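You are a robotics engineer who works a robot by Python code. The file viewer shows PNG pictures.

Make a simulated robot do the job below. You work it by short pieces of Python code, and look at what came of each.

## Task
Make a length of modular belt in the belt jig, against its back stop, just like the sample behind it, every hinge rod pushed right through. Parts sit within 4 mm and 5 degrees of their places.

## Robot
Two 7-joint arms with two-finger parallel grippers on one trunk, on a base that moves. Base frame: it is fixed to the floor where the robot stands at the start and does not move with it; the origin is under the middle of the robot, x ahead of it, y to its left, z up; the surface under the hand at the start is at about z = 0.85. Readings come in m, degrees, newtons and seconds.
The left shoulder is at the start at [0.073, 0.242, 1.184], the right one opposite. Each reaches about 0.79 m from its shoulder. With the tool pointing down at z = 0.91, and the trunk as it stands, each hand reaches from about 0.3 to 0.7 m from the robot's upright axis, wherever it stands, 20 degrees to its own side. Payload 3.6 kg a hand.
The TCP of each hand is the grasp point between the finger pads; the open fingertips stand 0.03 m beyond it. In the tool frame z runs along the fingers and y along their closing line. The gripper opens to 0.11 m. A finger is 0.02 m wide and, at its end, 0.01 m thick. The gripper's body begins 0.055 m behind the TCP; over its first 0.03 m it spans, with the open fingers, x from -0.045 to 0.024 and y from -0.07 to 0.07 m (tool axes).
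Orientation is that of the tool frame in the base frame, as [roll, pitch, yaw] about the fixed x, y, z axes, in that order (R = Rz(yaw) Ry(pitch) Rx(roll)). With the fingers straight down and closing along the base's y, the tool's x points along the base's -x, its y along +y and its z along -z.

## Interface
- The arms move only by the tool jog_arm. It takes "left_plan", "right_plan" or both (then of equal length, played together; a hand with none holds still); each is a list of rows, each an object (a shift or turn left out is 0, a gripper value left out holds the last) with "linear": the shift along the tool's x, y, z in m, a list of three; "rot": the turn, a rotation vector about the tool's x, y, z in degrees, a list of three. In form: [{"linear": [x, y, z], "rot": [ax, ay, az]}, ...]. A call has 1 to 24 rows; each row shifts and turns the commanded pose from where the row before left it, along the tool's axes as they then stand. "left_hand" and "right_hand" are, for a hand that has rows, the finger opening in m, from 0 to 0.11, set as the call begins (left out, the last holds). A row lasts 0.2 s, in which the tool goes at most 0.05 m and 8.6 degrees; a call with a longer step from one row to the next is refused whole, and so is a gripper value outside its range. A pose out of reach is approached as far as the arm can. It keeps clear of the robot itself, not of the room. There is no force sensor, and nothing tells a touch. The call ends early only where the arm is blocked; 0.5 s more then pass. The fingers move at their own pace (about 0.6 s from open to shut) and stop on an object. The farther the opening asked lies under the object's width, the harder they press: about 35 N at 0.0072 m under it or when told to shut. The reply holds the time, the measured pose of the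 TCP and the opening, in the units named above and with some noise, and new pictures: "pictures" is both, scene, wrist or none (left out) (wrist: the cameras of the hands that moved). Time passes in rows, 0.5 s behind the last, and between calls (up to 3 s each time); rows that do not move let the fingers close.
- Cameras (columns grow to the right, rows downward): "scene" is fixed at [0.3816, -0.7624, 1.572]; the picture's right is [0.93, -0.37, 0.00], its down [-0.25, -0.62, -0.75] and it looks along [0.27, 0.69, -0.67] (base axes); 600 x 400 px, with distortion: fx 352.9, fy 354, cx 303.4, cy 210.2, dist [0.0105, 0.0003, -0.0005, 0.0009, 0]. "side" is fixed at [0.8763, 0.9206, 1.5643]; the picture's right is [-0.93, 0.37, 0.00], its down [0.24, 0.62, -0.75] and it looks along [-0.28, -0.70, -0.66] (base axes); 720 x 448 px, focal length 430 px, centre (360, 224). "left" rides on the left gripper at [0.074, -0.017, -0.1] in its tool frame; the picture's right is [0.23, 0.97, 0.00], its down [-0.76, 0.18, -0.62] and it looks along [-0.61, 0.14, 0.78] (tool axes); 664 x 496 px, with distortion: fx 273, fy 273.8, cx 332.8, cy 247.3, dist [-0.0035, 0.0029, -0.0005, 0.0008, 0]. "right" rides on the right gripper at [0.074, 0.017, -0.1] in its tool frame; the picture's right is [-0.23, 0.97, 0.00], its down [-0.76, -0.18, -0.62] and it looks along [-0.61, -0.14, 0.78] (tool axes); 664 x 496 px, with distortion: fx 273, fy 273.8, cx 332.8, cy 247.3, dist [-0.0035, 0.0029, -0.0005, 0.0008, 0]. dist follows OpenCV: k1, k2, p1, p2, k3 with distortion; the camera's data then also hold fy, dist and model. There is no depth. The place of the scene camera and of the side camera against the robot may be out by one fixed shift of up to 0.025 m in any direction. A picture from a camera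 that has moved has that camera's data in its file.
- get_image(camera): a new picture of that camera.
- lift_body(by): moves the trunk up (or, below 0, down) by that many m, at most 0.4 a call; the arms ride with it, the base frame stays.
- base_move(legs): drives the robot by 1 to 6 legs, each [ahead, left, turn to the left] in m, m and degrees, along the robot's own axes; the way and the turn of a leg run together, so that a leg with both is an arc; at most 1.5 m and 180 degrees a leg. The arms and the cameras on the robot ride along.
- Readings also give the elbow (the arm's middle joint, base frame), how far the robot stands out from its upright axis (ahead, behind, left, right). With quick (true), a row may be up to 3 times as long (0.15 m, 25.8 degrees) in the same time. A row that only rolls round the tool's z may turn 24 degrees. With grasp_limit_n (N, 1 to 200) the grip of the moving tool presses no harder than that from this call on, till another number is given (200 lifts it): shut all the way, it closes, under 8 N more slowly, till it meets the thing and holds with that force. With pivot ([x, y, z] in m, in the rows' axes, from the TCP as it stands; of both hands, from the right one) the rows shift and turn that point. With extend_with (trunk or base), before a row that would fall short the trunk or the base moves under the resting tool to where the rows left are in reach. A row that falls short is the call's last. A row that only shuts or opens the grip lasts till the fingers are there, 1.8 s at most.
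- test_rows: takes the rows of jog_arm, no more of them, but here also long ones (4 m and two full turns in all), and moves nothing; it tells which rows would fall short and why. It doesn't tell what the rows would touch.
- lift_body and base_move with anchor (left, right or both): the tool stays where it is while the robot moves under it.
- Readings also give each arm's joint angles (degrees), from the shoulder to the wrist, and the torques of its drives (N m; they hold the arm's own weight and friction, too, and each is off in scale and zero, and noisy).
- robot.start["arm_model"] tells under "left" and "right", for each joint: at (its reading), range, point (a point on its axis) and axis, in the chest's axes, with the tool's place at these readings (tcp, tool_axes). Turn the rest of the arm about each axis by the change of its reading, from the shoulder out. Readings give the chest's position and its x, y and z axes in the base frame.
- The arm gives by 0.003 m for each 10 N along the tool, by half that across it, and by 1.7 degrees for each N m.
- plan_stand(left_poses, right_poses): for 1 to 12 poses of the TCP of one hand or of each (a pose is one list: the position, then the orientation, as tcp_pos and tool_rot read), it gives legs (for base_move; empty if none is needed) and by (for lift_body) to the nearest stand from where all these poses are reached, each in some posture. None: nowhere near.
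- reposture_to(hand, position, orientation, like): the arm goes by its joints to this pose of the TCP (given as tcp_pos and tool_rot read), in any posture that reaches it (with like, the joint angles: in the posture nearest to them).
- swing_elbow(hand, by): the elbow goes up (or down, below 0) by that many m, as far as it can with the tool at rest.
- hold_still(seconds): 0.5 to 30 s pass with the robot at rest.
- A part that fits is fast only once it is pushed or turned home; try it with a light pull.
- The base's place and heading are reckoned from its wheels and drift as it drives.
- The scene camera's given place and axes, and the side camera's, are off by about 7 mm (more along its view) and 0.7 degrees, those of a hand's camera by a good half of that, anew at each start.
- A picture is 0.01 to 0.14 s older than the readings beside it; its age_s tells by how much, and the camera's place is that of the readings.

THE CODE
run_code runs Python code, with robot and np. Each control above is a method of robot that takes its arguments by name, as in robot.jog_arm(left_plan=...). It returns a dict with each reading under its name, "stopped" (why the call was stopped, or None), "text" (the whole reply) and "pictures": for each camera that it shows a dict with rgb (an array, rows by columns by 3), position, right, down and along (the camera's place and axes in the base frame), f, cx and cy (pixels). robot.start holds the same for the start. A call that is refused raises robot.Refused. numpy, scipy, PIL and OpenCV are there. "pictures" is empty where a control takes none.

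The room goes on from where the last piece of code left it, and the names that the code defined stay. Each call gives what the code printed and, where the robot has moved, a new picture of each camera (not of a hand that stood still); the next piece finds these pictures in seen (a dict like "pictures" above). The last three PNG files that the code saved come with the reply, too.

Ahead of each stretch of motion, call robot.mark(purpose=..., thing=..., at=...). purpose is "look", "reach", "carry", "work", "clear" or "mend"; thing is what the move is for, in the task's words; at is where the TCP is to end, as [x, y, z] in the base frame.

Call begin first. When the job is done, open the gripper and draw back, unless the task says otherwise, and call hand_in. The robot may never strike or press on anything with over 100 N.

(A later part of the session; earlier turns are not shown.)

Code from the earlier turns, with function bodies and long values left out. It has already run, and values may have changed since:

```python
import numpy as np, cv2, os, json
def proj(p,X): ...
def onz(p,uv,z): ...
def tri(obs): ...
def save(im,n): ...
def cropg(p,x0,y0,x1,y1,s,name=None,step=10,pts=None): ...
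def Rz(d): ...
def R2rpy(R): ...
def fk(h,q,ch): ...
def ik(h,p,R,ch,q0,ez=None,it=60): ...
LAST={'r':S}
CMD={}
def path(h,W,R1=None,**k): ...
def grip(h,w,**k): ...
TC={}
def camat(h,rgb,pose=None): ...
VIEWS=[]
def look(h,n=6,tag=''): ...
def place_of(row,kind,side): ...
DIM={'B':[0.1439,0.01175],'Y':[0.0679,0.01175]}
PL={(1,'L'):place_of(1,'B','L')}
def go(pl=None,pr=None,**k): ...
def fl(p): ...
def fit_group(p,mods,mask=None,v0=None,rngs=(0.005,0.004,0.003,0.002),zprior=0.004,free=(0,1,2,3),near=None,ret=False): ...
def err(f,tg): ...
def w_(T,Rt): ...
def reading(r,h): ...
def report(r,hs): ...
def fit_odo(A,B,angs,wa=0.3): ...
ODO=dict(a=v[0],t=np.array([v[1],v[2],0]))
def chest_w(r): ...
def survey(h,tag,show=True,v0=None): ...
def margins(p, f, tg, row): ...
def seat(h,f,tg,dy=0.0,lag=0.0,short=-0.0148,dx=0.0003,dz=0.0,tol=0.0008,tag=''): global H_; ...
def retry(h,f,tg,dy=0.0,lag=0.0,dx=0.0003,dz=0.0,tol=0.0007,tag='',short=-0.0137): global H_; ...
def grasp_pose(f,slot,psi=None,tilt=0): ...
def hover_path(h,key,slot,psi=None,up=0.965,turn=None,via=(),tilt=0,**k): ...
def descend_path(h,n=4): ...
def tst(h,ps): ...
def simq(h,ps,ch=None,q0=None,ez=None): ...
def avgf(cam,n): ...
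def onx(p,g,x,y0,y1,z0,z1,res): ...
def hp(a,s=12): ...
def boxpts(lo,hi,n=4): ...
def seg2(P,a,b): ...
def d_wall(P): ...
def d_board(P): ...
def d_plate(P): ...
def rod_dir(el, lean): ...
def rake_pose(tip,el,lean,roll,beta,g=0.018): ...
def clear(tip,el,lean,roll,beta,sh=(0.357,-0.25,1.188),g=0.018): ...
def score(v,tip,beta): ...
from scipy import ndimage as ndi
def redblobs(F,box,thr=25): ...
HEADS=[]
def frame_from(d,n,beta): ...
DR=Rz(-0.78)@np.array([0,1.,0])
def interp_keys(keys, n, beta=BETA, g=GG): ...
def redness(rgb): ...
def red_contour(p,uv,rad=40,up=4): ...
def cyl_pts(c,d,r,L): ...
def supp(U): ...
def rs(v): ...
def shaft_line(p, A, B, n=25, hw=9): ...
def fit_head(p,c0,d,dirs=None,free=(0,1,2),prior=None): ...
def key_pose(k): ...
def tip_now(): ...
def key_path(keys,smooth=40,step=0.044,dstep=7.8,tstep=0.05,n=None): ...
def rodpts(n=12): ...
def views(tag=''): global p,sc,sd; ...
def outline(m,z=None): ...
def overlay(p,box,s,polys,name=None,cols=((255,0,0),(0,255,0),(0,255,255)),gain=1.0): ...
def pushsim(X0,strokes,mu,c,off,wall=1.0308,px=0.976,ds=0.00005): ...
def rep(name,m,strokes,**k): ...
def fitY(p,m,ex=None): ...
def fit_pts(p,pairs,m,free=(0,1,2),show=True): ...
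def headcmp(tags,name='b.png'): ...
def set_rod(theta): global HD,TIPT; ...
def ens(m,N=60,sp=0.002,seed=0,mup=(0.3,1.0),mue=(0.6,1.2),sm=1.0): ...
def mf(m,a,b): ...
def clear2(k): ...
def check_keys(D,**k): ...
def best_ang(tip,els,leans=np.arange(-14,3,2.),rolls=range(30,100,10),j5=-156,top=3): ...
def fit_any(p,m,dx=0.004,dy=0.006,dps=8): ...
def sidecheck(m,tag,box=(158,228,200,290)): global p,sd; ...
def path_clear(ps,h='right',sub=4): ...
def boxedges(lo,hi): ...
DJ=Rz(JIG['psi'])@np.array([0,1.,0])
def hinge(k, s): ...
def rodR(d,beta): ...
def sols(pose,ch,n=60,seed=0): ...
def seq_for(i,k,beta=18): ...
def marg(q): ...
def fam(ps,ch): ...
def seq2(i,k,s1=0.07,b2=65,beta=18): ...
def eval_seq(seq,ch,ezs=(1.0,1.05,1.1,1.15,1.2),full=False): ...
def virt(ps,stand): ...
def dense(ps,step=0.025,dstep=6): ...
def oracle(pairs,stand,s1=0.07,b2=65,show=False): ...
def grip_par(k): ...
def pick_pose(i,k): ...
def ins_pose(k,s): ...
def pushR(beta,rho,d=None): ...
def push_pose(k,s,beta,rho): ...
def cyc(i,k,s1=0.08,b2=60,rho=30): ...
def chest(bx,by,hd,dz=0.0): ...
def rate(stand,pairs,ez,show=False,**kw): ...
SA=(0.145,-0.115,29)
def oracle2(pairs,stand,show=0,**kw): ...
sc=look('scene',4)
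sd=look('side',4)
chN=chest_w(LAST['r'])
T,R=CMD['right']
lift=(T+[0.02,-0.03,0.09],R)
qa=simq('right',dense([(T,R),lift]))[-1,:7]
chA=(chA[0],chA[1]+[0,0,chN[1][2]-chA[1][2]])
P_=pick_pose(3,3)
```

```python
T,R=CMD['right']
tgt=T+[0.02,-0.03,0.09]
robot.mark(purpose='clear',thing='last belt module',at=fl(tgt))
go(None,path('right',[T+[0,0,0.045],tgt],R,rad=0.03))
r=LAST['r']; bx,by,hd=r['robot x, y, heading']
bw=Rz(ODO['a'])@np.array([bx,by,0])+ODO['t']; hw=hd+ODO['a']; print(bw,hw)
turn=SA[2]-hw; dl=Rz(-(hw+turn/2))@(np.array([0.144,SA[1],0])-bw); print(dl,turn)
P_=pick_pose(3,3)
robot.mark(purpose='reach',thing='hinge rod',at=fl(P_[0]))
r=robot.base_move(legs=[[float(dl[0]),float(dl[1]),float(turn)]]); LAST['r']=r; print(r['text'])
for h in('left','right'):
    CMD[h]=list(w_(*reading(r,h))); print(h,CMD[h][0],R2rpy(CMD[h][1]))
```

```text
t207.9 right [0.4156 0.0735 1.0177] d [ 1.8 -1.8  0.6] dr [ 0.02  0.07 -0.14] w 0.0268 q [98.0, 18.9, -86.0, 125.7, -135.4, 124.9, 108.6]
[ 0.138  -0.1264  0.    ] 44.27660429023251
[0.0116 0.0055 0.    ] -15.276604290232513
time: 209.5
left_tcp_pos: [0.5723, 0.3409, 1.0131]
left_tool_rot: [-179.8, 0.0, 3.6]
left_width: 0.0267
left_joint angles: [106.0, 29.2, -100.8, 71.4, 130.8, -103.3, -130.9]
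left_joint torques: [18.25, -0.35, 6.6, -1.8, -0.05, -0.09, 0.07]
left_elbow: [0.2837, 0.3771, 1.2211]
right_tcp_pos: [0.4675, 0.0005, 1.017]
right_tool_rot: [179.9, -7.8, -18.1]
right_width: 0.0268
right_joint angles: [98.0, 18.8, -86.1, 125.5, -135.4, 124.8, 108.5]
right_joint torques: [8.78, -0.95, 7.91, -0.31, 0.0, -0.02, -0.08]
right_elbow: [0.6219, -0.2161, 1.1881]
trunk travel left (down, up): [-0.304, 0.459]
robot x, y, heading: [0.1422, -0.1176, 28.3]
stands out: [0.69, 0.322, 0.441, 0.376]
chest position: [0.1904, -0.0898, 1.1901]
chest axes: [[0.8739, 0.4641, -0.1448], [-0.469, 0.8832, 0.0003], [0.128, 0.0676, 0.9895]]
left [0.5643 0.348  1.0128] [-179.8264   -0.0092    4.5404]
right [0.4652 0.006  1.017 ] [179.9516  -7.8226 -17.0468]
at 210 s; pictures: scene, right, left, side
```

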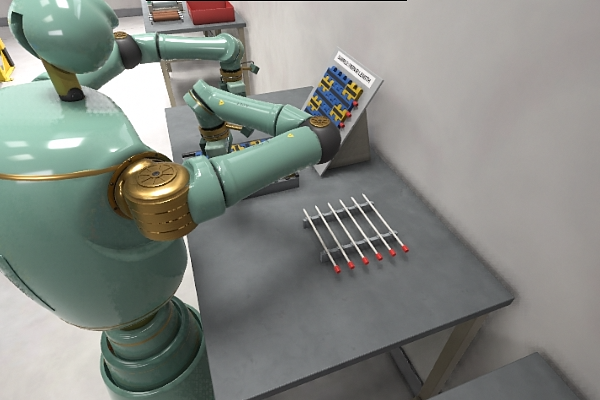

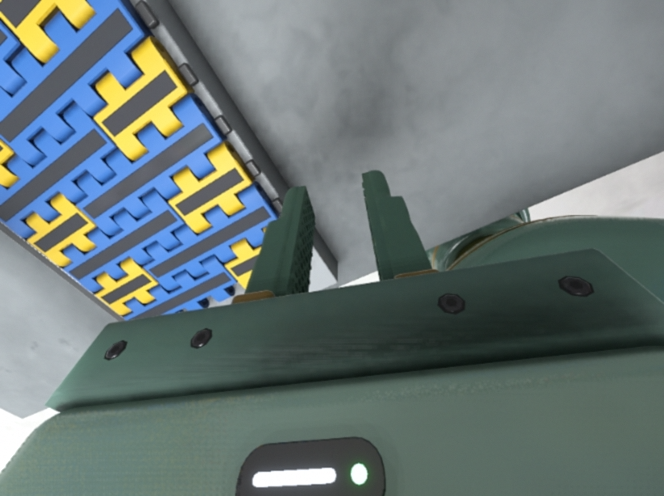

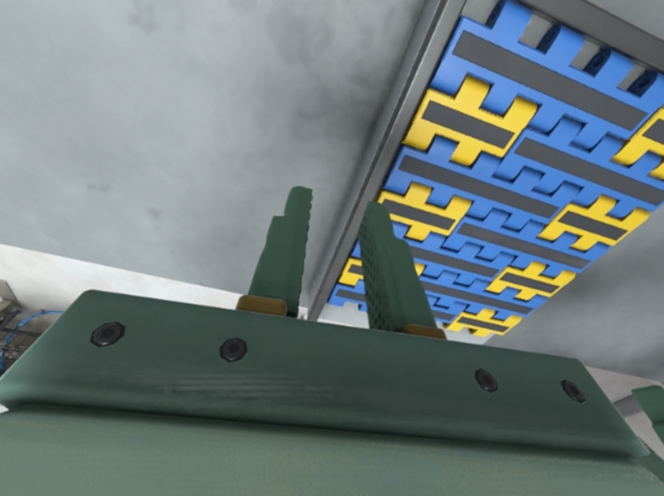

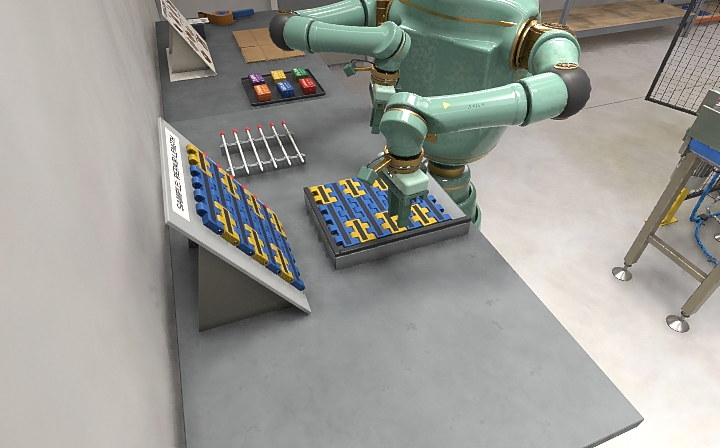

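```python
pl=look('left',8,'A'); pr=look('right',8,'A')
for k in sorted(PL): print(k,PL[k]['kind'],'%.4f %.4f %.4f %.2f'%(PL[k]['x'],PL[k]['y'],PL[k]['z'],PL[k]['psi']), np.round(err(PL[k],place_of(k[0],PL[k]['kind'],k[1]))*1000,1))
def polys(k):
    m=PL[k]; L_,W_=DIM[m['kind']][:2]; c=np.array([[-1,-1],[1,-1],[1,1],[-1,1]])*[W_/2,L_/2]
    return np.c_[c,np.zeros(4)]@Rz(m['psi']).T+[m['x'],m['y'],m['z']]
def ovl(p,box,s,name):
    overlay(p,box,s,[polys(k) for k in PL],name,cols=[(255,0,0)]*14)
ovl(pl,(320,0,664,350),3,'a.png'); ovl(pr,(0,0,344,350),3,'b.png')
```

```text
(1, 'L') B 0.6490 0.2274 0.9071 -0.67 [0. 0. 0.]
(1, 'R') Y 0.6477 0.1134 0.9071 -0.67 [0. 0. 0.]
(2, 'L') Y 0.6115 0.2658 0.9071 -0.67 [0. 0. 0.]
(2, 'R') B 0.6102 0.1518 0.9071 -0.67 [0. 0. 0.]
(3, 'L') B 0.5730 0.2283 0.9071 -0.67 [0. 0. 0.]
(3, 'R') Y 0.5717 0.1143 0.9071 -0.67 [0. 0. 0.]
(4, 'L') Y 0.5355 0.2667 0.9071 -0.67 [0. 0. 0.]
(4, 'R') B 0.5342 0.1527 0.9071 -0.67 [0. 0. 0.]
(5, 'L') B 0.4971 0.2292 0.9071 -0.67 [0. 0. 0.]
(5, 'R') Y 0.4957 0.1152 0.9071 -0.67 [0. 0. 0.]
(6, 'L') Y 0.4595 0.2676 0.9071 -0.67 [0. 0. 0.]
(6, 'R') B 0.4582 0.1536 0.9071 -0.67 [0. 0. 0.]
(7, 'L') B 0.4211 0.2301 0.9071 -0.67 [0. 0. 0.]
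(7, 'R') Y 0.4197 0.1161 0.9071 -0.67 [0. 0. 0.]
at 210 s; pictures: a.png, b.png
```

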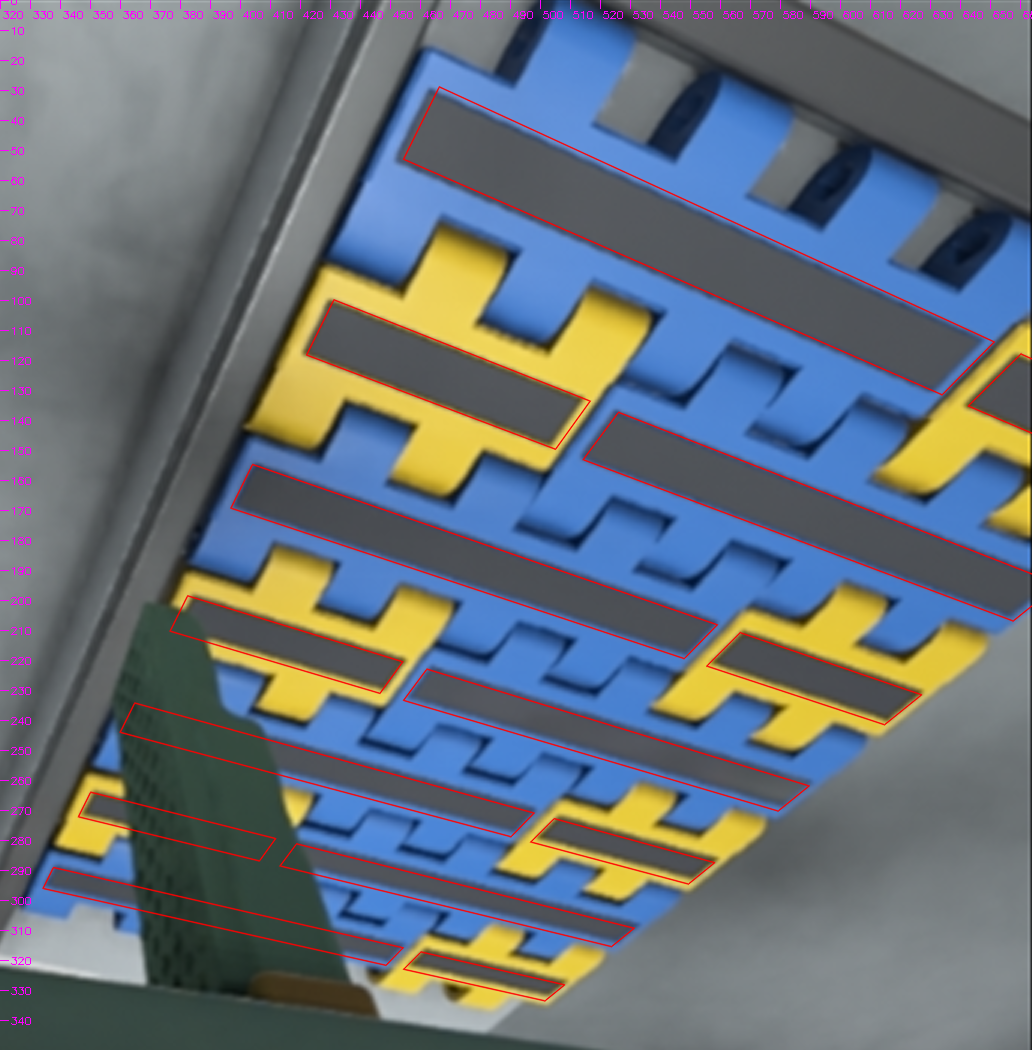

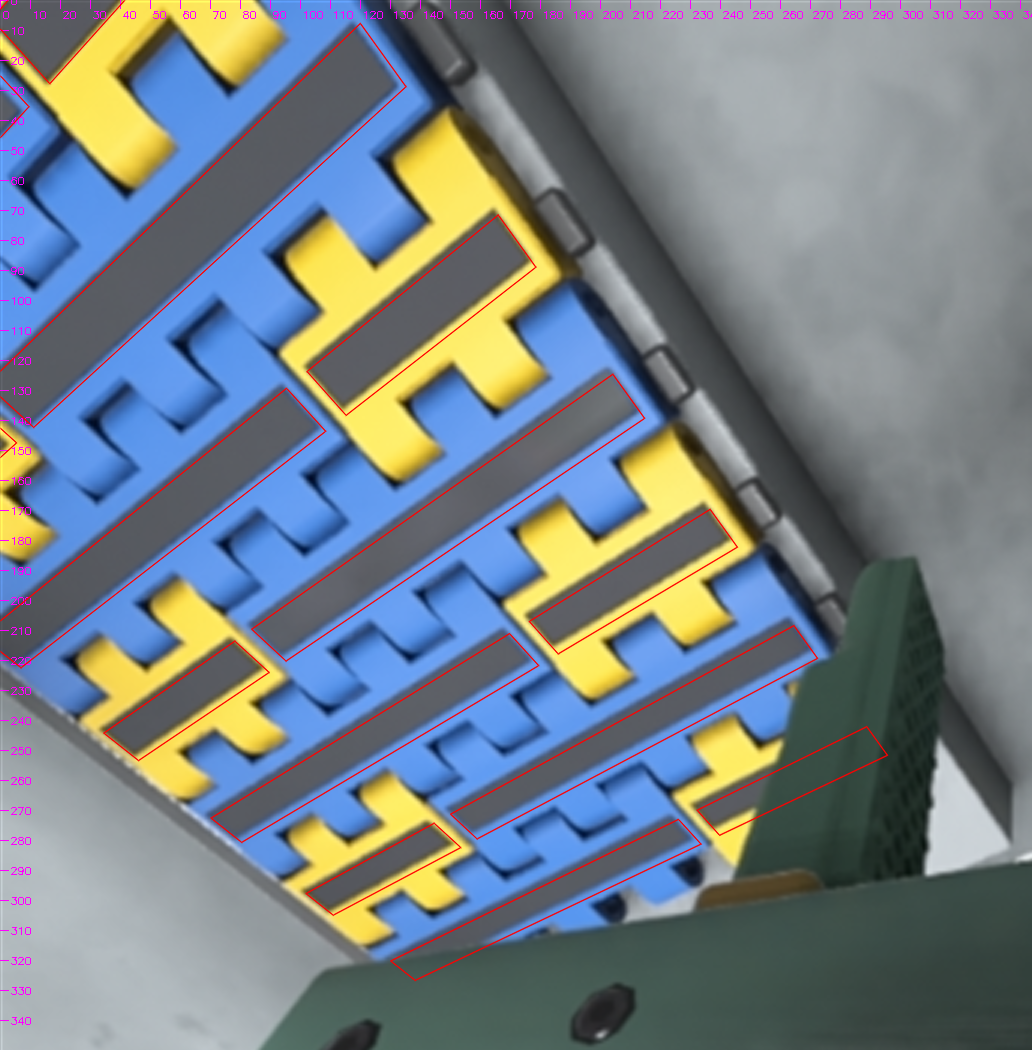

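```python
def beltcheck(p,keys,show=True):
    v,app,info=fit_group(p,[PL[k] for k in keys],rngs=(0.004,0.003,0.002,0.0015)); print('group',np.round(v[:3]*1000,2),'%.2f'%np.degrees(v[3]),info)
    out={}
    for k in keys:
        m=app(PL[k]); vv,ap,inf=fit_group(p,[m],free=(0,1,3),rngs=(0.002,0.0015,0.0015)); out[k]=vv
        if show: print('  ',k,np.round(vv[:2]*1000,2),'%.2f'%np.degrees(vv[3]),inf)
    return v,out
kl=[(1,'L'),(2,'L'),(2,'R'),(3,'L'),(3,'R'),(4,'L'),(4,'R'),(5,'L'),(5,'R'),(6,'R'),(7,'R')]
kr=[(4,'L'),(4,'R'),(5,'L'),(5,'R'),(6,'L'),(6,'R'),(3,'R'),(3,'L'),(2,'R'),(7,'L')]
vl_,ol=beltcheck(pl,kl); vr_,or_=beltcheck(pr,[k for k in kr if k not in((3,'L'),)])
```

```text
group [-0.2  -1.29 -2.61] 0.28 n[122, 66, 119, 128, 66, 54, 124, 82, 66, 110, 66] ends[28, 22, 29, 34, 22, 13, 30, 19, 22, 20, 22] rms0.39
   (1, 'L') [-0.11  1.62] -0.09 n[128] ends[34] rms0.36
   (2, 'L') [0.09 1.51] -0.08 n[65] ends[21] rms0.22
   (2, 'R') [-0.08  0.29] -0.09 n[118] ends[28] rms0.20
   (3, 'L') [ 0.13 -0.03] -0.07 n[128] ends[34] rms0.21
   (3, 'R') [-0.03 -1.44] -0.05 n[66] ends[22] rms0.09
   (4, 'L') [ 0.2  -0.49] -0.07 n[55] ends[14] rms0.11
   (4, 'R') [ 0.09 -1.05] -0.06 n[125] ends[31] rms0.11
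   (5, 'L') [0.16 0.15] -0.08 n[81] ends[19] rms0.15
   (5, 'R') [ 0.03 -1.24] -0.07 n[66] ends[22] rms0.07
   (6, 'R') [ 0.03 -1.23] 0.02 n[112] ends[21] rms0.07
   (7, 'R') [-0.21 -0.53] -0.13 n[66] ends[22] rms0.07
group [ 1.77  2.14 -2.24] 0.11 n[66, 128, 126, 66, 65, 126, 66, 117, 99] ends[22, 34, 32, 22, 21, 32, 22, 27, 17] rms0.35
   (4, 'L') [0.09 0.74] -0.03 n[66] ends[22] rms0.10
   (4, 'R') [ 0.08 -0.62] -0.01 n[127] ends[33] rms0.27
   (5, 'L') [0.14 0.82] 0.00 n[127] ends[33] rms0.12
   (5, 'R') [ 0.17 -0.66] -0.04 n[66] ends[22] rms0.17
   (6, 'L') [-0.38  1.6 ] 0.22 n[66] ends[22] rms0.07
   (6, 'R') [ 0.21 -0.55] 0.06 n[125] ends[31] rms0.17
   (3, 'R') [-0.05 -0.97] -0.06 n[66] ends[22] rms0.23
   (2, 'R') [-0.14  0.54] -0.03 n[118] ends[28] rms0.35
   (7, 'L') [-0.33  1.07] 0.16 n[98] ends[17] rms0.06
at 210 s; pictures: none, as the robot has not moved
```

```python
def unw(T,Rt): R=Rz(-ODO['a']); return R@(np.array(T)-ODO['t']),R@Rt
P_=pick_pose(3,3); pre=(P_[0]+[0,-0.04,0.095],P_[1])
chN=chest_w(LAST['r'])
qb,e,el=ik('right',*pre,chN,[2,65,2,66,-67,95,-129],1.08); print(np.round(qb),e,el)
Tb,Rb=unw(*pre)
robot.mark(purpose='reach',thing='hinge rod',at=fl(P_[0]))
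r=robot.reposture_to(hand='right',position=fl(Tb),orientation=[float(a) for a in R2rpy(Rb)],like=[float(a) for a in qb])
LAST['r']=r; print(r['text'])
CMD['right']=[pre[0].copy(),pre[1].copy()]; report(r,['right'])
```

```text
[  -6.   69.   17.   72.  -68.   99. -122.] 1.563399339783224e-09 [ 0.4681 -0.548   1.08  ]
time: 213.9
left_tcp_pos: [0.572, 0.3413, 1.0126]
left_tool_rot: [-179.8, 0.0, 3.6]
left_width: 0.0267
left_joint angles: [105.8, 29.2, -100.8, 71.2, 130.7, -103.1, -131.1]
left_joint torques: [19.01, -0.3, 6.96, -1.77, 0.04, -0.15, 0.09]
left_elbow: [0.2835, 0.3785, 1.2206]
right_tcp_pos: [0.7545, -0.3736, 0.9875]
right_tool_rot: [-179.5, -72.1, 87.9]
right_width: 0.0268
right_joint angles: [-4.5, 69.2, 15.2, 71.3, -67.4, 98.8, -122.8]
right_joint torques: [3.43, 11.35, 8.44, 1.7, 1.19, 0.31, -0.03]
right_elbow: [0.4612, -0.5562, 1.085]
trunk travel left (down, up): [-0.304, 0.459]
robot x, y, heading: [0.1421, -0.1176, 28.3]
stands out: [0.691, 0.322, 0.441, 0.734]
chest position: [0.1895, -0.0914, 1.1922]
chest axes: [[0.8738, 0.4647, -0.1437], [-0.4695, 0.8829, 0.0002], [0.127, 0.0673, 0.9896]]
t213.9 right [ 0.7587 -0.3639  0.9883] d [ 0.4 -0.4 -0.9] dr [0.13 0.16 0.16] w 0.0268 q [-4.5, 69.2, 15.2, 71.3, -67.4, 98.8, -122.8]
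at 214 s; pictures: scene, right, side
```

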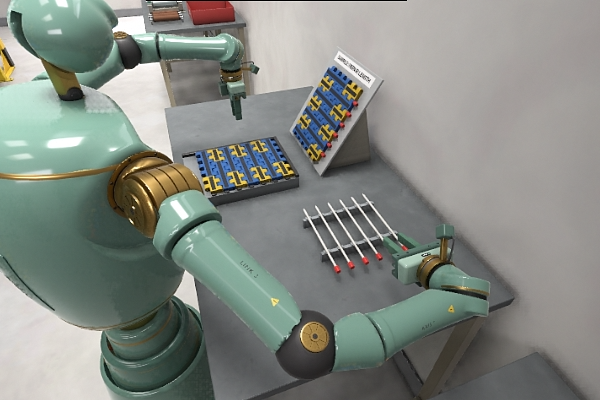

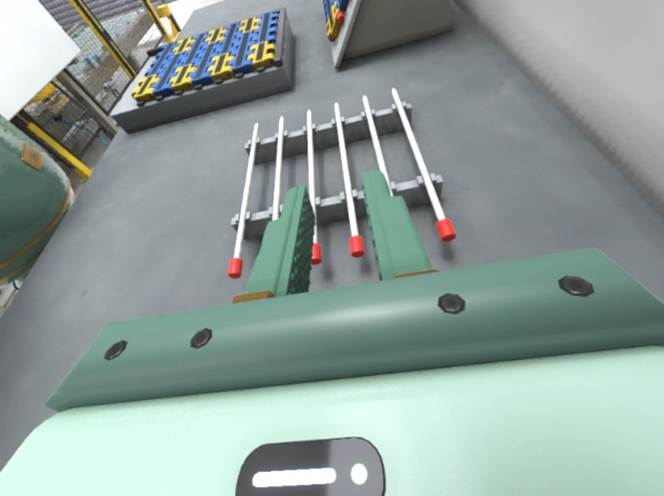

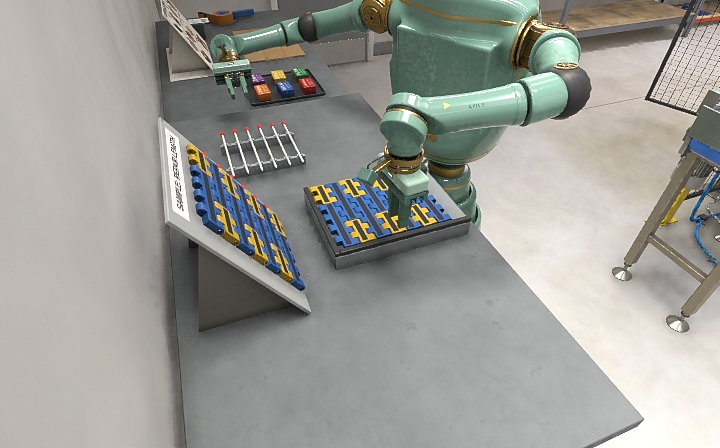

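```python
pr=look('right',8,'pre3')
def Hnom(i): return np.array([HEADS[i][0],HEADS[i][1],0.8865])
for i in (0,3,5):
    c,e=fit_head(pr,Hnom(i),DR,free=(0,1)); c3,e3=fit_head(pr,Hnom(i),DR); print(i,np.round((c-Hnom(i))*1000,1),'%.2f'%e,np.round((c3-Hnom(i))*1000,1),'%.2f'%e3)
for i in (0,3,5):
    L_=shaft_line(pr,Hnom(i)+0.02*DR,Hnom(i)+0.22*DR); X=onz(pr,L_[:,:2],0.8865); k=np.polyfit(X[:,1],X[:,0],1); print(i,'psi %.2f'%-np.degrees(np.arctan(k[0])),'x at head %.4f'%np.polyval(k,HEADS[i][1]),np.round(np.std(X[:,0]-np.polyval(k,X[:,1]))*1000,2))
overlay(pr,(210,70,480,290),4,[np.array([Hnom(i),Hnom(i)+0.2365*DR]) for i in range(6)],'a.png',cols=[(0,0,255)]*6);
overlay(pr,(110,20,310,130),6,[np.array([hinge(k,0),hinge(k,-0.01)]) for k in range(1,7)],'b.png',cols=[(255,0,0)]*6,gain=1.5);
```

```text
0 [ 0.7 -1.9  0. ] 0.51 [-5.2  4.3 -9.2] 0.27
3 [ 0.7 -1.6  0. ] 0.42 [ 0.4  2.6 -6.3] 0.28
5 [ 1.1 -1.3  0. ] 0.36 [ 2.5  1.6 -4.5] 0.27
0 psi -0.55 x at head 0.6459 0.59
3 psi -0.57 x at head 0.7592 0.11
5 psi -0.72 x at head 0.8341 0.11
at 214 s; pictures: a.png, b.png
```

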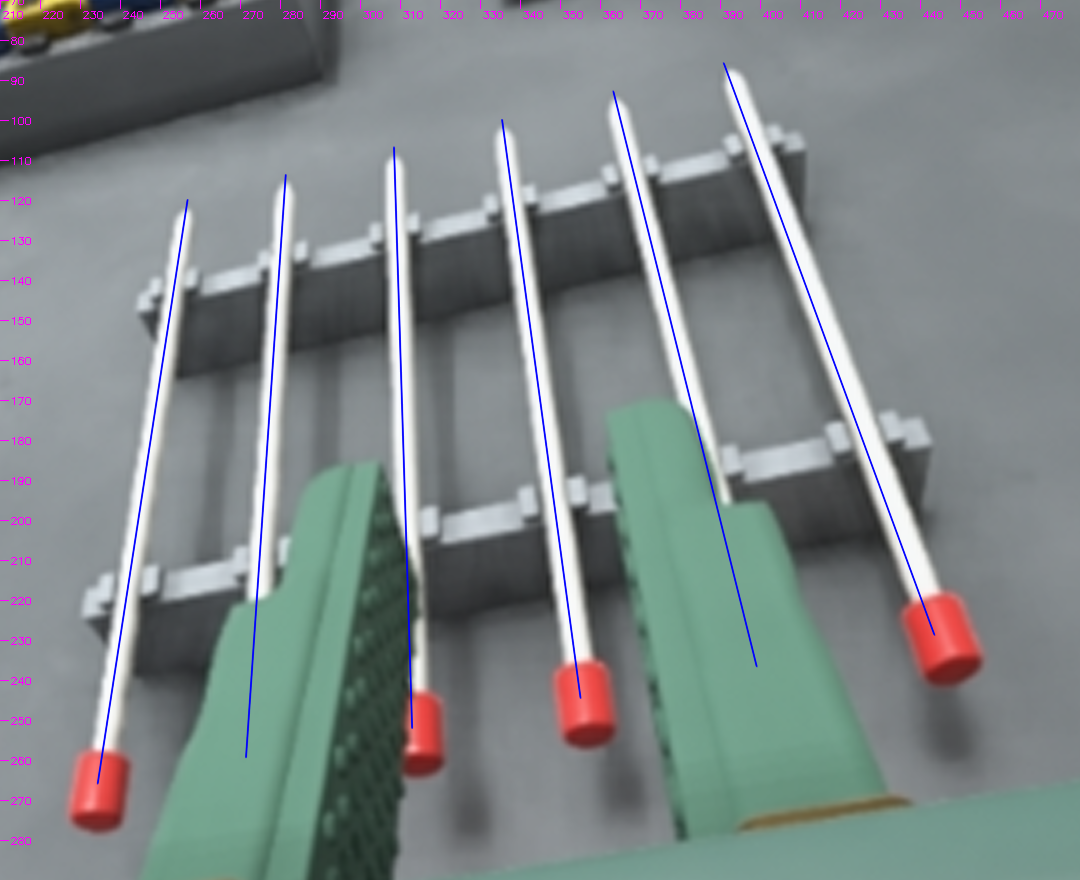

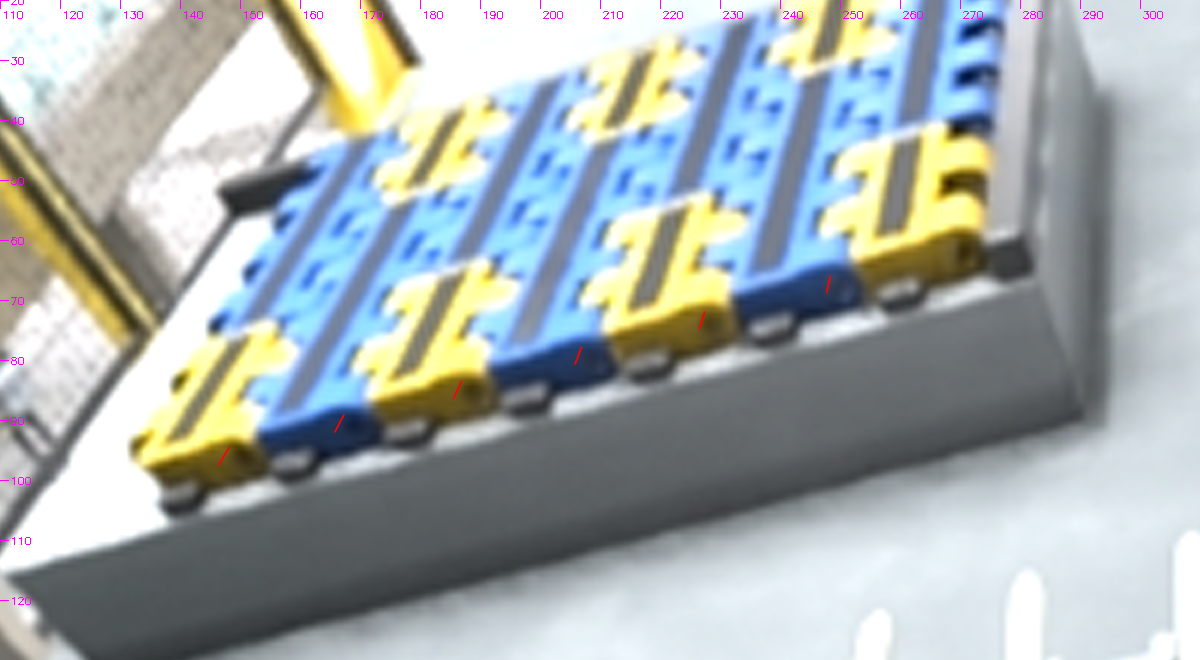

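```python
OFFP=np.array([0.0007,-0.0010,-0.0005])
P_=pick_pose(3,3); tp=P_[0]+OFFP
robot.mark(purpose='reach',thing='hinge rod',at=fl(tp))
go(None,path('right',[tp+[0,-0.012,0.03],tp],P_[1],rad=0.03,step=0.035),rw=0.022)
pr=look('right',8,'pick3')
def tool_of(X): T,R=CMD['right']; return (np.array(X)-T)@R
c,e=fit_head(pr,Hnom(3)+OFFP,DR); print('head in tool',np.round(tool_of(c)*1000,2),'%.2f'%e,'world',c)
print(LAST['r']['right_joint torques'],LAST['r']['right_elbow'])
save(cropg(pr,250,0,420,260,4),'a.png')
```

```text
t215.1 right [ 0.7586 -0.3263  0.8937] d [-0.4 -1.7 -0.1] dr [0.13 0.17 0.2 ] w 0.0217 q [8.3, 59.6, -0.8, 64.1, -72.2, 94.9, -129.1]
head in tool [-4.31  0.57 24.9 ] 0.32 world [ 0.7599 -0.3022  0.882 ]
[4.56, 9.69, 6.75, 1.92, 1.11, 0.27, 0.0] [0.4703, -0.5208, 1.0296]
at 215 s; pictures: scene, right, side, a.png
```

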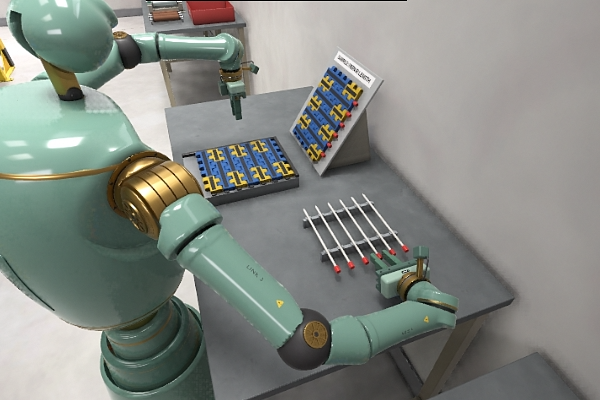

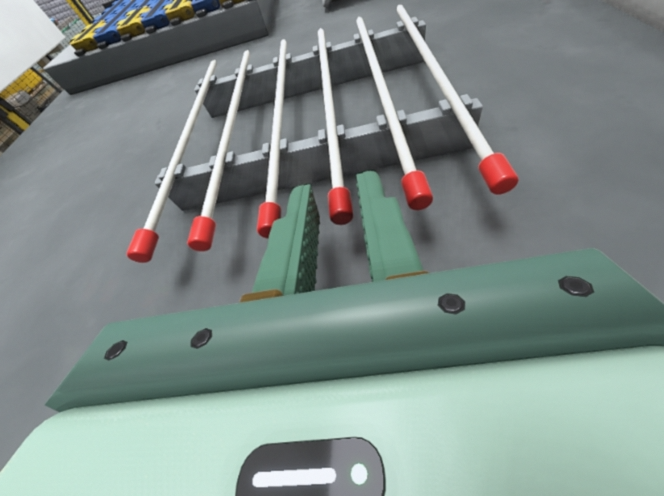

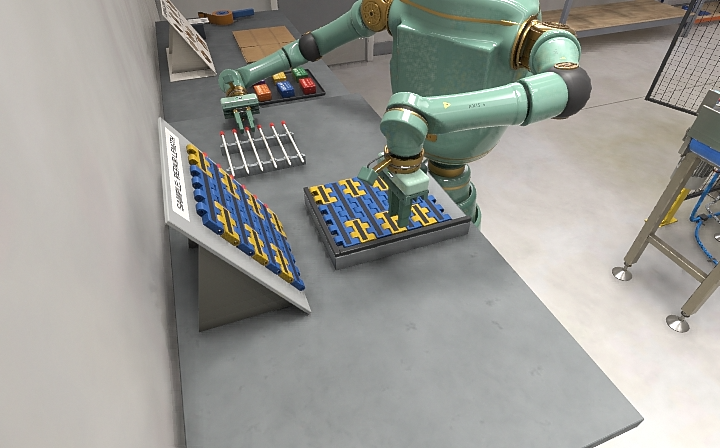

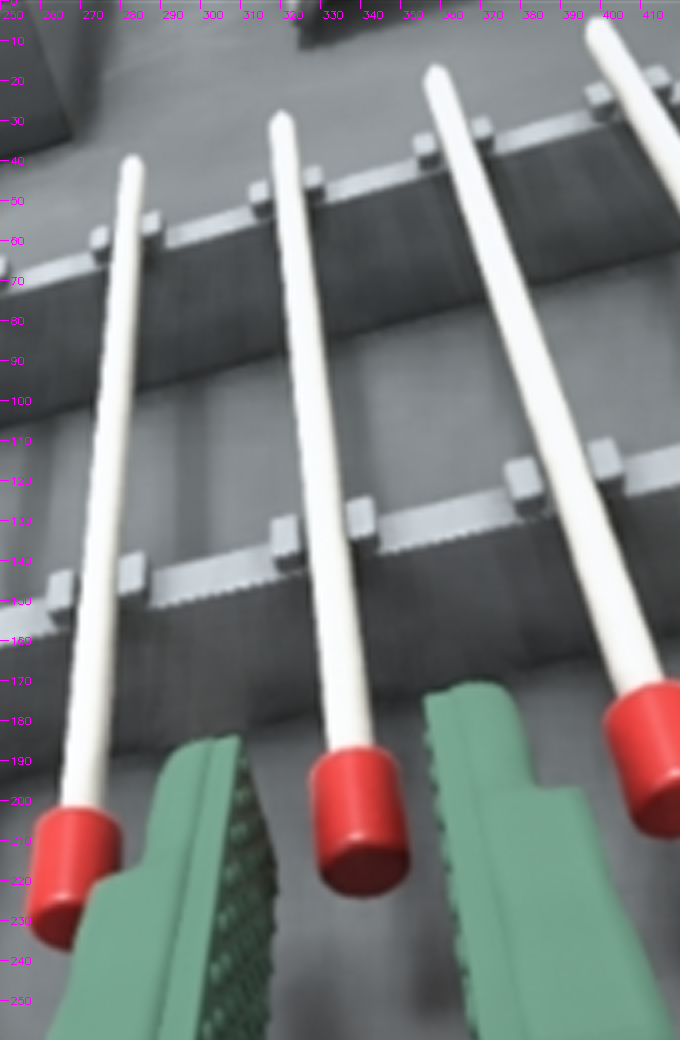

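```python
def camv(V,meas=True): return camat(V['h'],V['rgb'],pose=w_(*reading(V['r'],V['h'])) if meas else V['cmd'])
pa=camv(VIEWS[-2]); pb=camv(VIEWS[-1])
for i in (0,1,3,4,5):
    cb,eb=fit_head(pb,Hnom(i),DR)
    if i in(0,3,5):
        ca,ea=fit_head(pa,Hnom(i),DR); X,rr=tri([(pa,proj(pa,ca)),(pb,proj(pb,cb))]); print(i,'tri',X,rr)
    print(i,'size',cb,'%.2f'%eb,'on z',onz(pb,proj(pb,cb),0.8865)[0],onz(pb,proj(pb,cb),0.8845)[0])
Tm,Rm=w_(*reading(LAST['r'],'right'))
cb,eb=fit_head(pb,Hnom(3),DR)
for z in (0.8865,0.8845,0.8825): print(z,np.round((onz(pb,proj(pb,cb),z)[0]-Tm)@Rm*1000,1))
```

```text
0 tri [ 0.645  -0.3059  0.8846] [array([ 0.1, -0.2]), array([-0.1,  0.3])]
0 size [ 0.6441 -0.3049  0.8838] 0.30 on z [ 0.6474 -0.3074  0.8865] [ 0.6449 -0.3056  0.8845]
1 size [ 0.6821 -0.306   0.8847] 0.25 on z [ 0.6836 -0.3077  0.8865] [ 0.6819 -0.3059  0.8845]
3 tri [ 0.7596 -0.3082  0.8865] [array([ 0.3, -0.1]), array([-0.6,  0.3])]
3 size [ 0.7594 -0.3039  0.8819] 0.33 on z [ 0.7599 -0.3081  0.8865] [ 0.7597 -0.3063  0.8845]
4 size [ 0.7979 -0.3067  0.8843] 0.26 on z [ 0.7973 -0.3087  0.8865] [ 0.7979 -0.3068  0.8845]
5 tri [ 0.8334 -0.3096  0.8875] [array([0.1, 0.1]), array([-0.3, -0.2])]
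5 size [ 0.8354 -0.3069  0.8844] 0.25 on z [ 0.8341 -0.3088  0.8865] [ 0.8353 -0.307   0.8845]
0.8865 [-1.2  1.1 19.5]
0.8845 [-2.6  0.9 21.8]
0.8825 [-3.9  0.6 24.2]
at 215 s; pictures: none, as the robot has not moved
```

```python
robot.mark(purpose='reach',thing='hinge rod',at=fl(CMD['right'][0]))
grip('right',0.002)
pr=look('right',8,'held3')
print(LAST['r']['right_joint torques'])
save(cropg(pr,250,0,420,260,4),'a.png')
```

```text
t215.6 right [ 0.7586 -0.3258  0.8927] d [-0.4 -1.3 -1.1] dr [0.11 0.22 0.33] w 0.0102 q [8.5, 59.6, -1.0, 64.1, -72.3, 95.0, -129.1]
[4.31, 10.57, 7.06, 2.2, 1.28, 0.37, -0.07]
at 216 s; pictures: scene, right, side, a.png
```

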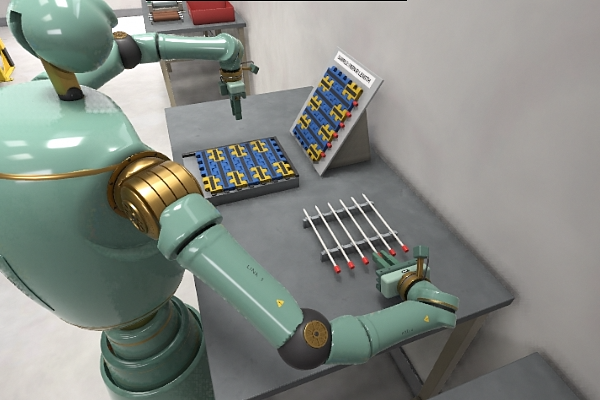

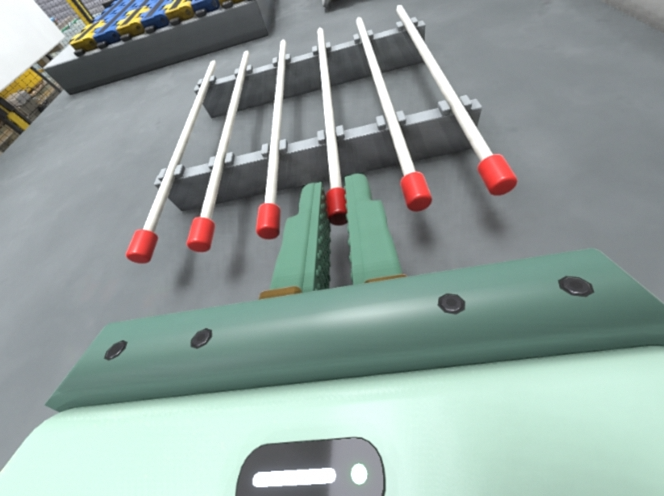

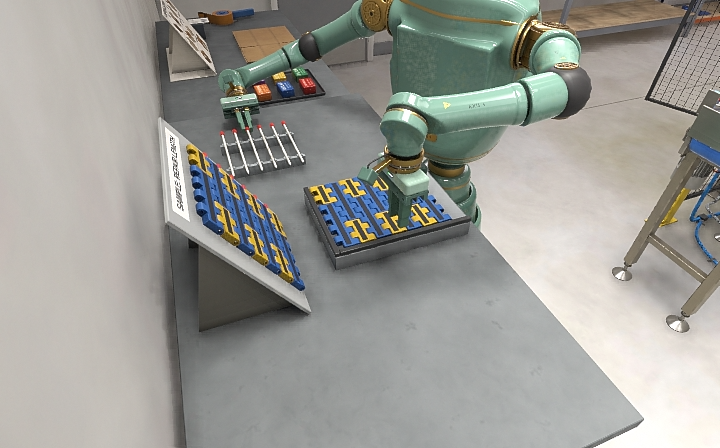

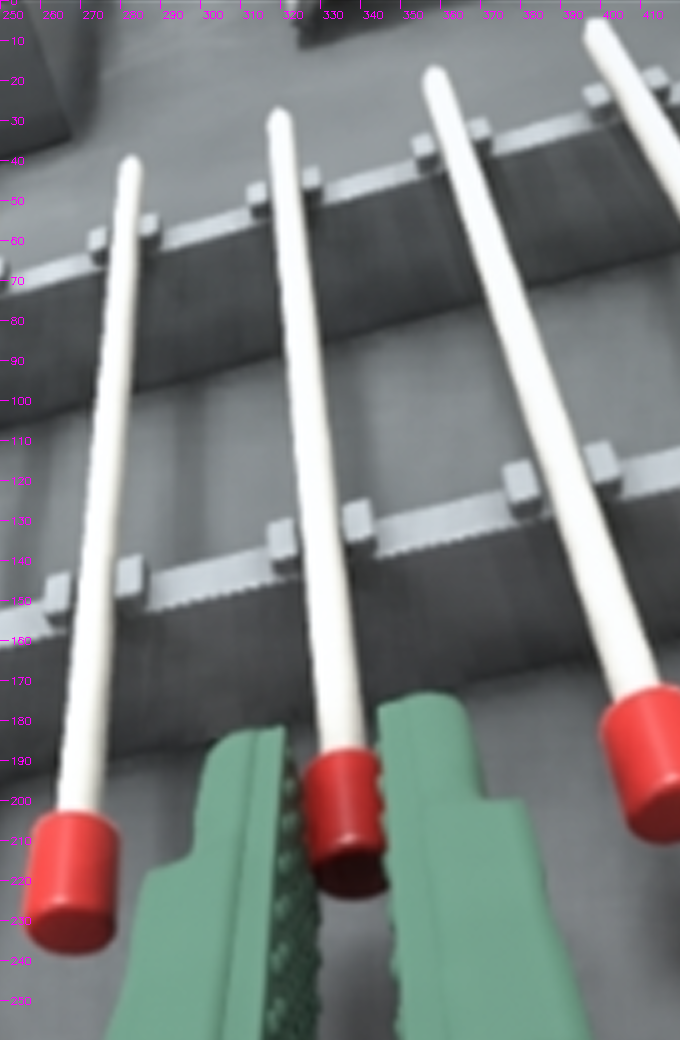

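```python
HCT=np.array([-0.0028,0,0.022])
def ins_at(k,s,off=np.zeros(3),beta=18,hc=None,d=None):
    d=DJ if d is None else d; R=rodR(d,beta); return hinge(k,s)+off-0.2365*d-R@(HCT if hc is None else hc),R
OFFH=np.array([0.002,0,-0.002])
A=ins_at(3,-0.018,OFFH); T=CMD['right'][0]
ps=path('right',[T+[0,0.002,0.04],np.array([A[0][0]+0.02,A[0][1]-0.035,T[2]+0.042]),A[0]],A[1],rad=[0.025,0.04],step=0.04)
print(len(ps)); print(np.round(simq('right',ps)[::2]))
robot.mark(purpose='carry',thing='hinge rod',at=fl(A[0]))
go(None,ps)
pr=look('right',10,'at3')
print(LAST['r']['right_joint torques'],LAST['r']['right_elbow'])
save(cropg(pr,260,0,380,80,9),'a.png')
```

```text
9
[[   6.   61.    2.   68.  -71.   93. -125.    0.]
 [ -15.   61.   18.   89.  -66.   80. -114.    0.]
 [ -29.   55.   27.  107.  -68.   71. -106.    0.]
 [ -37.   49.   28.  121.  -73.   63.  -99.    0.]
 [ -35.   46.   18.  125.  -77.   55.  -96.    0.]]
t217.9 right [ 0.5485 -0.1982  0.9085] d [-2.6 -0.8  0.5] dr [ 0.02  0.12 -0.11] w 0.0102 q [-35.0, 43.7, 19.8, 125.8, -80.3, 57.4, -95.2]
[-0.24, 4.32, 5.42, 3.26, 0.98, 0.07, -0.11] [0.3114, -0.5517, 1.0085]
at 218 s; pictures: scene, right, side, a.png
```

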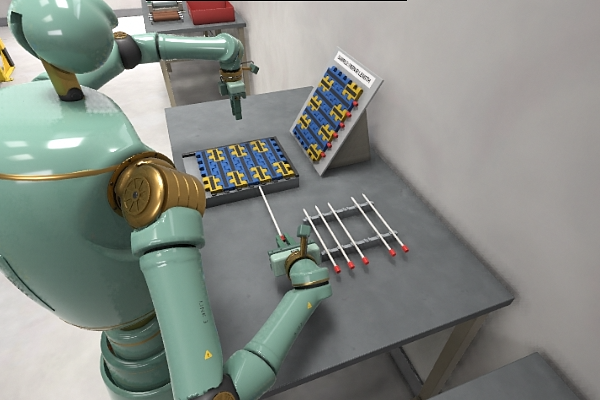

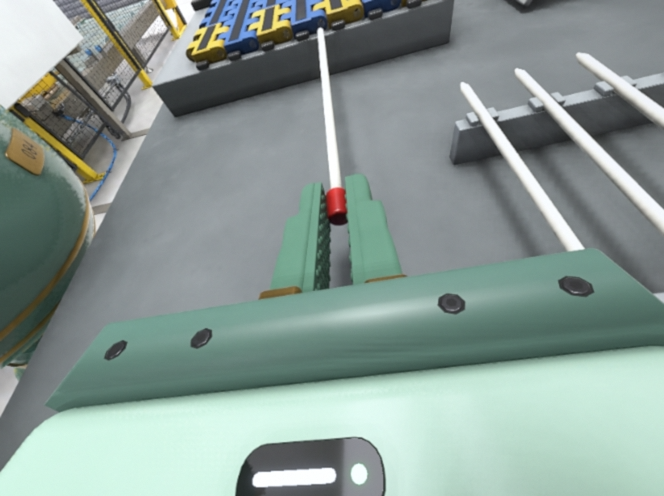

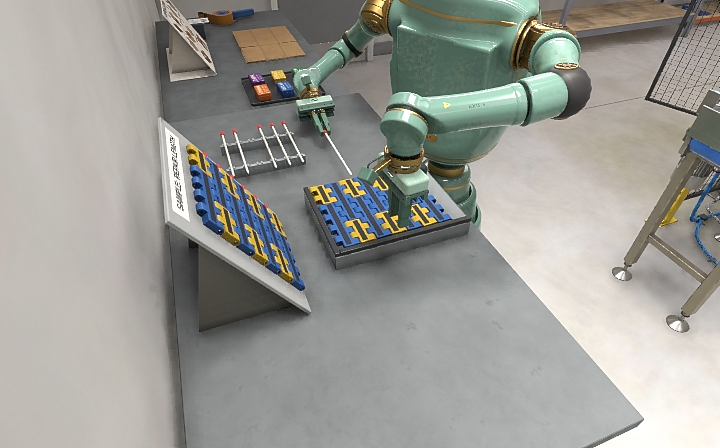

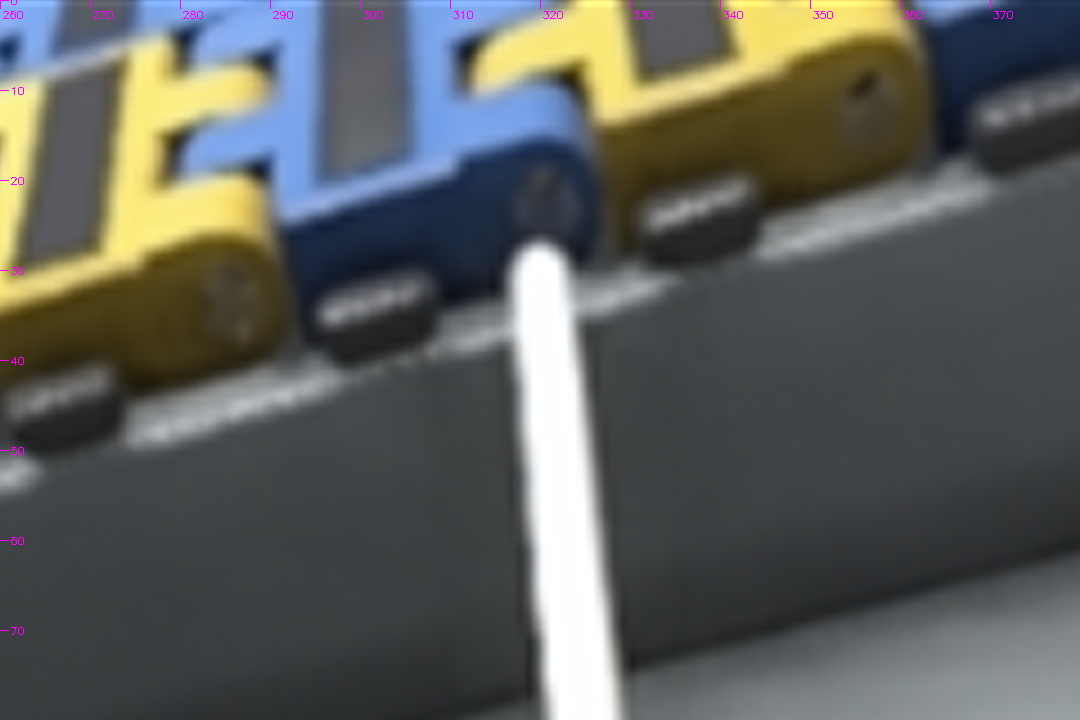

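```python
def hole_px(p,uv,k,rad=5.0,it=4):
    A=p['rgb'].astype(np.float32); ch=(A[...,2]-A[...,0]) if k%2==1 else (0.5*(A[...,0]+A[...,1])-A[...,2])
    ch=ch/(A.sum(2)+1); uv=np.array(uv,float); g=np.arange(-rad,rad+.01,0.25); U,V=np.meshgrid(g,g); m=np.hypot(U,V)<=rad
    for i in range(it):
        c=ndi.map_coordinates(ch,[V+uv[1],U+uv[0]],order=1); b=ndi.map_coordinates(A.min(2),[V+uv[1],U+uv[0]],order=1)
        ring=np.percentile(c[m&(np.hypot(U,V)>rad-1)],60); core=np.median(c[np.hypot(U,V)<1.5]); w=np.clip((ring-c)/(ring-core),0,1); w=np.clip((w-0.25)/0.5,0,1)*m*(b<90)
        uv=uv+[(w*U).sum()/w.sum(),(w*V).sum()/w.sum()]
    return uv,2*np.sqrt(w.sum()/16/np.pi)
pm=camv(VIEWS[-1])
pre_=[proj(pm,hinge(k,0)) for k in range(1,7)]; sh=np.array([320.5,22.3])-pre_[2]; print(sh)
HP={}
for k in range(2,7):
    HP[k],dm=hole_px(pr,pre_[k-1]+sh,k); print(k,np.round(HP[k],2),'%.1f'%dm,np.round(HP[k]-pre_[k-1],2))
save(cropg(dict(pr,rgb=np.clip(pr['rgb']*1.8,0,255).astype(np.uint8)),190,0,380,80,7,pts=list(HP.values())),'a.png')
sc=look('scene',10); sd=look('side',10); pl=look('left',8)
u=proj(sc,hinge(3,0)); save(cropg(sc,int(u[0])-30,int(u[1])-20,int(u[0])+40,int(u[1])+30,14),'b.png')
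u=proj(pl,hinge(3,0)); print(u); save(cropg(pl,int(u[0])-50,int(u[1])-40,int(u[0])+60,int(u[1])+50,9,pts=[u]),'c.png')
```

```text
[1.7738 3.2082]
2 [356.69  12.7 ] 6.9 [1.45 4.66]
3 [320.71  23.3 ] 7.7 [1.98 4.2 ]
4 [285.98  33.71] 6.9 [2.4 4. ]
5 [252.47  43.84] 7.2 [2.72 3.91]
6 [221.75  53.38] 7.1 [4.62 3.61]
[599.2262 248.4268]
at 218 s; pictures: a.png, b.png, c.png
```

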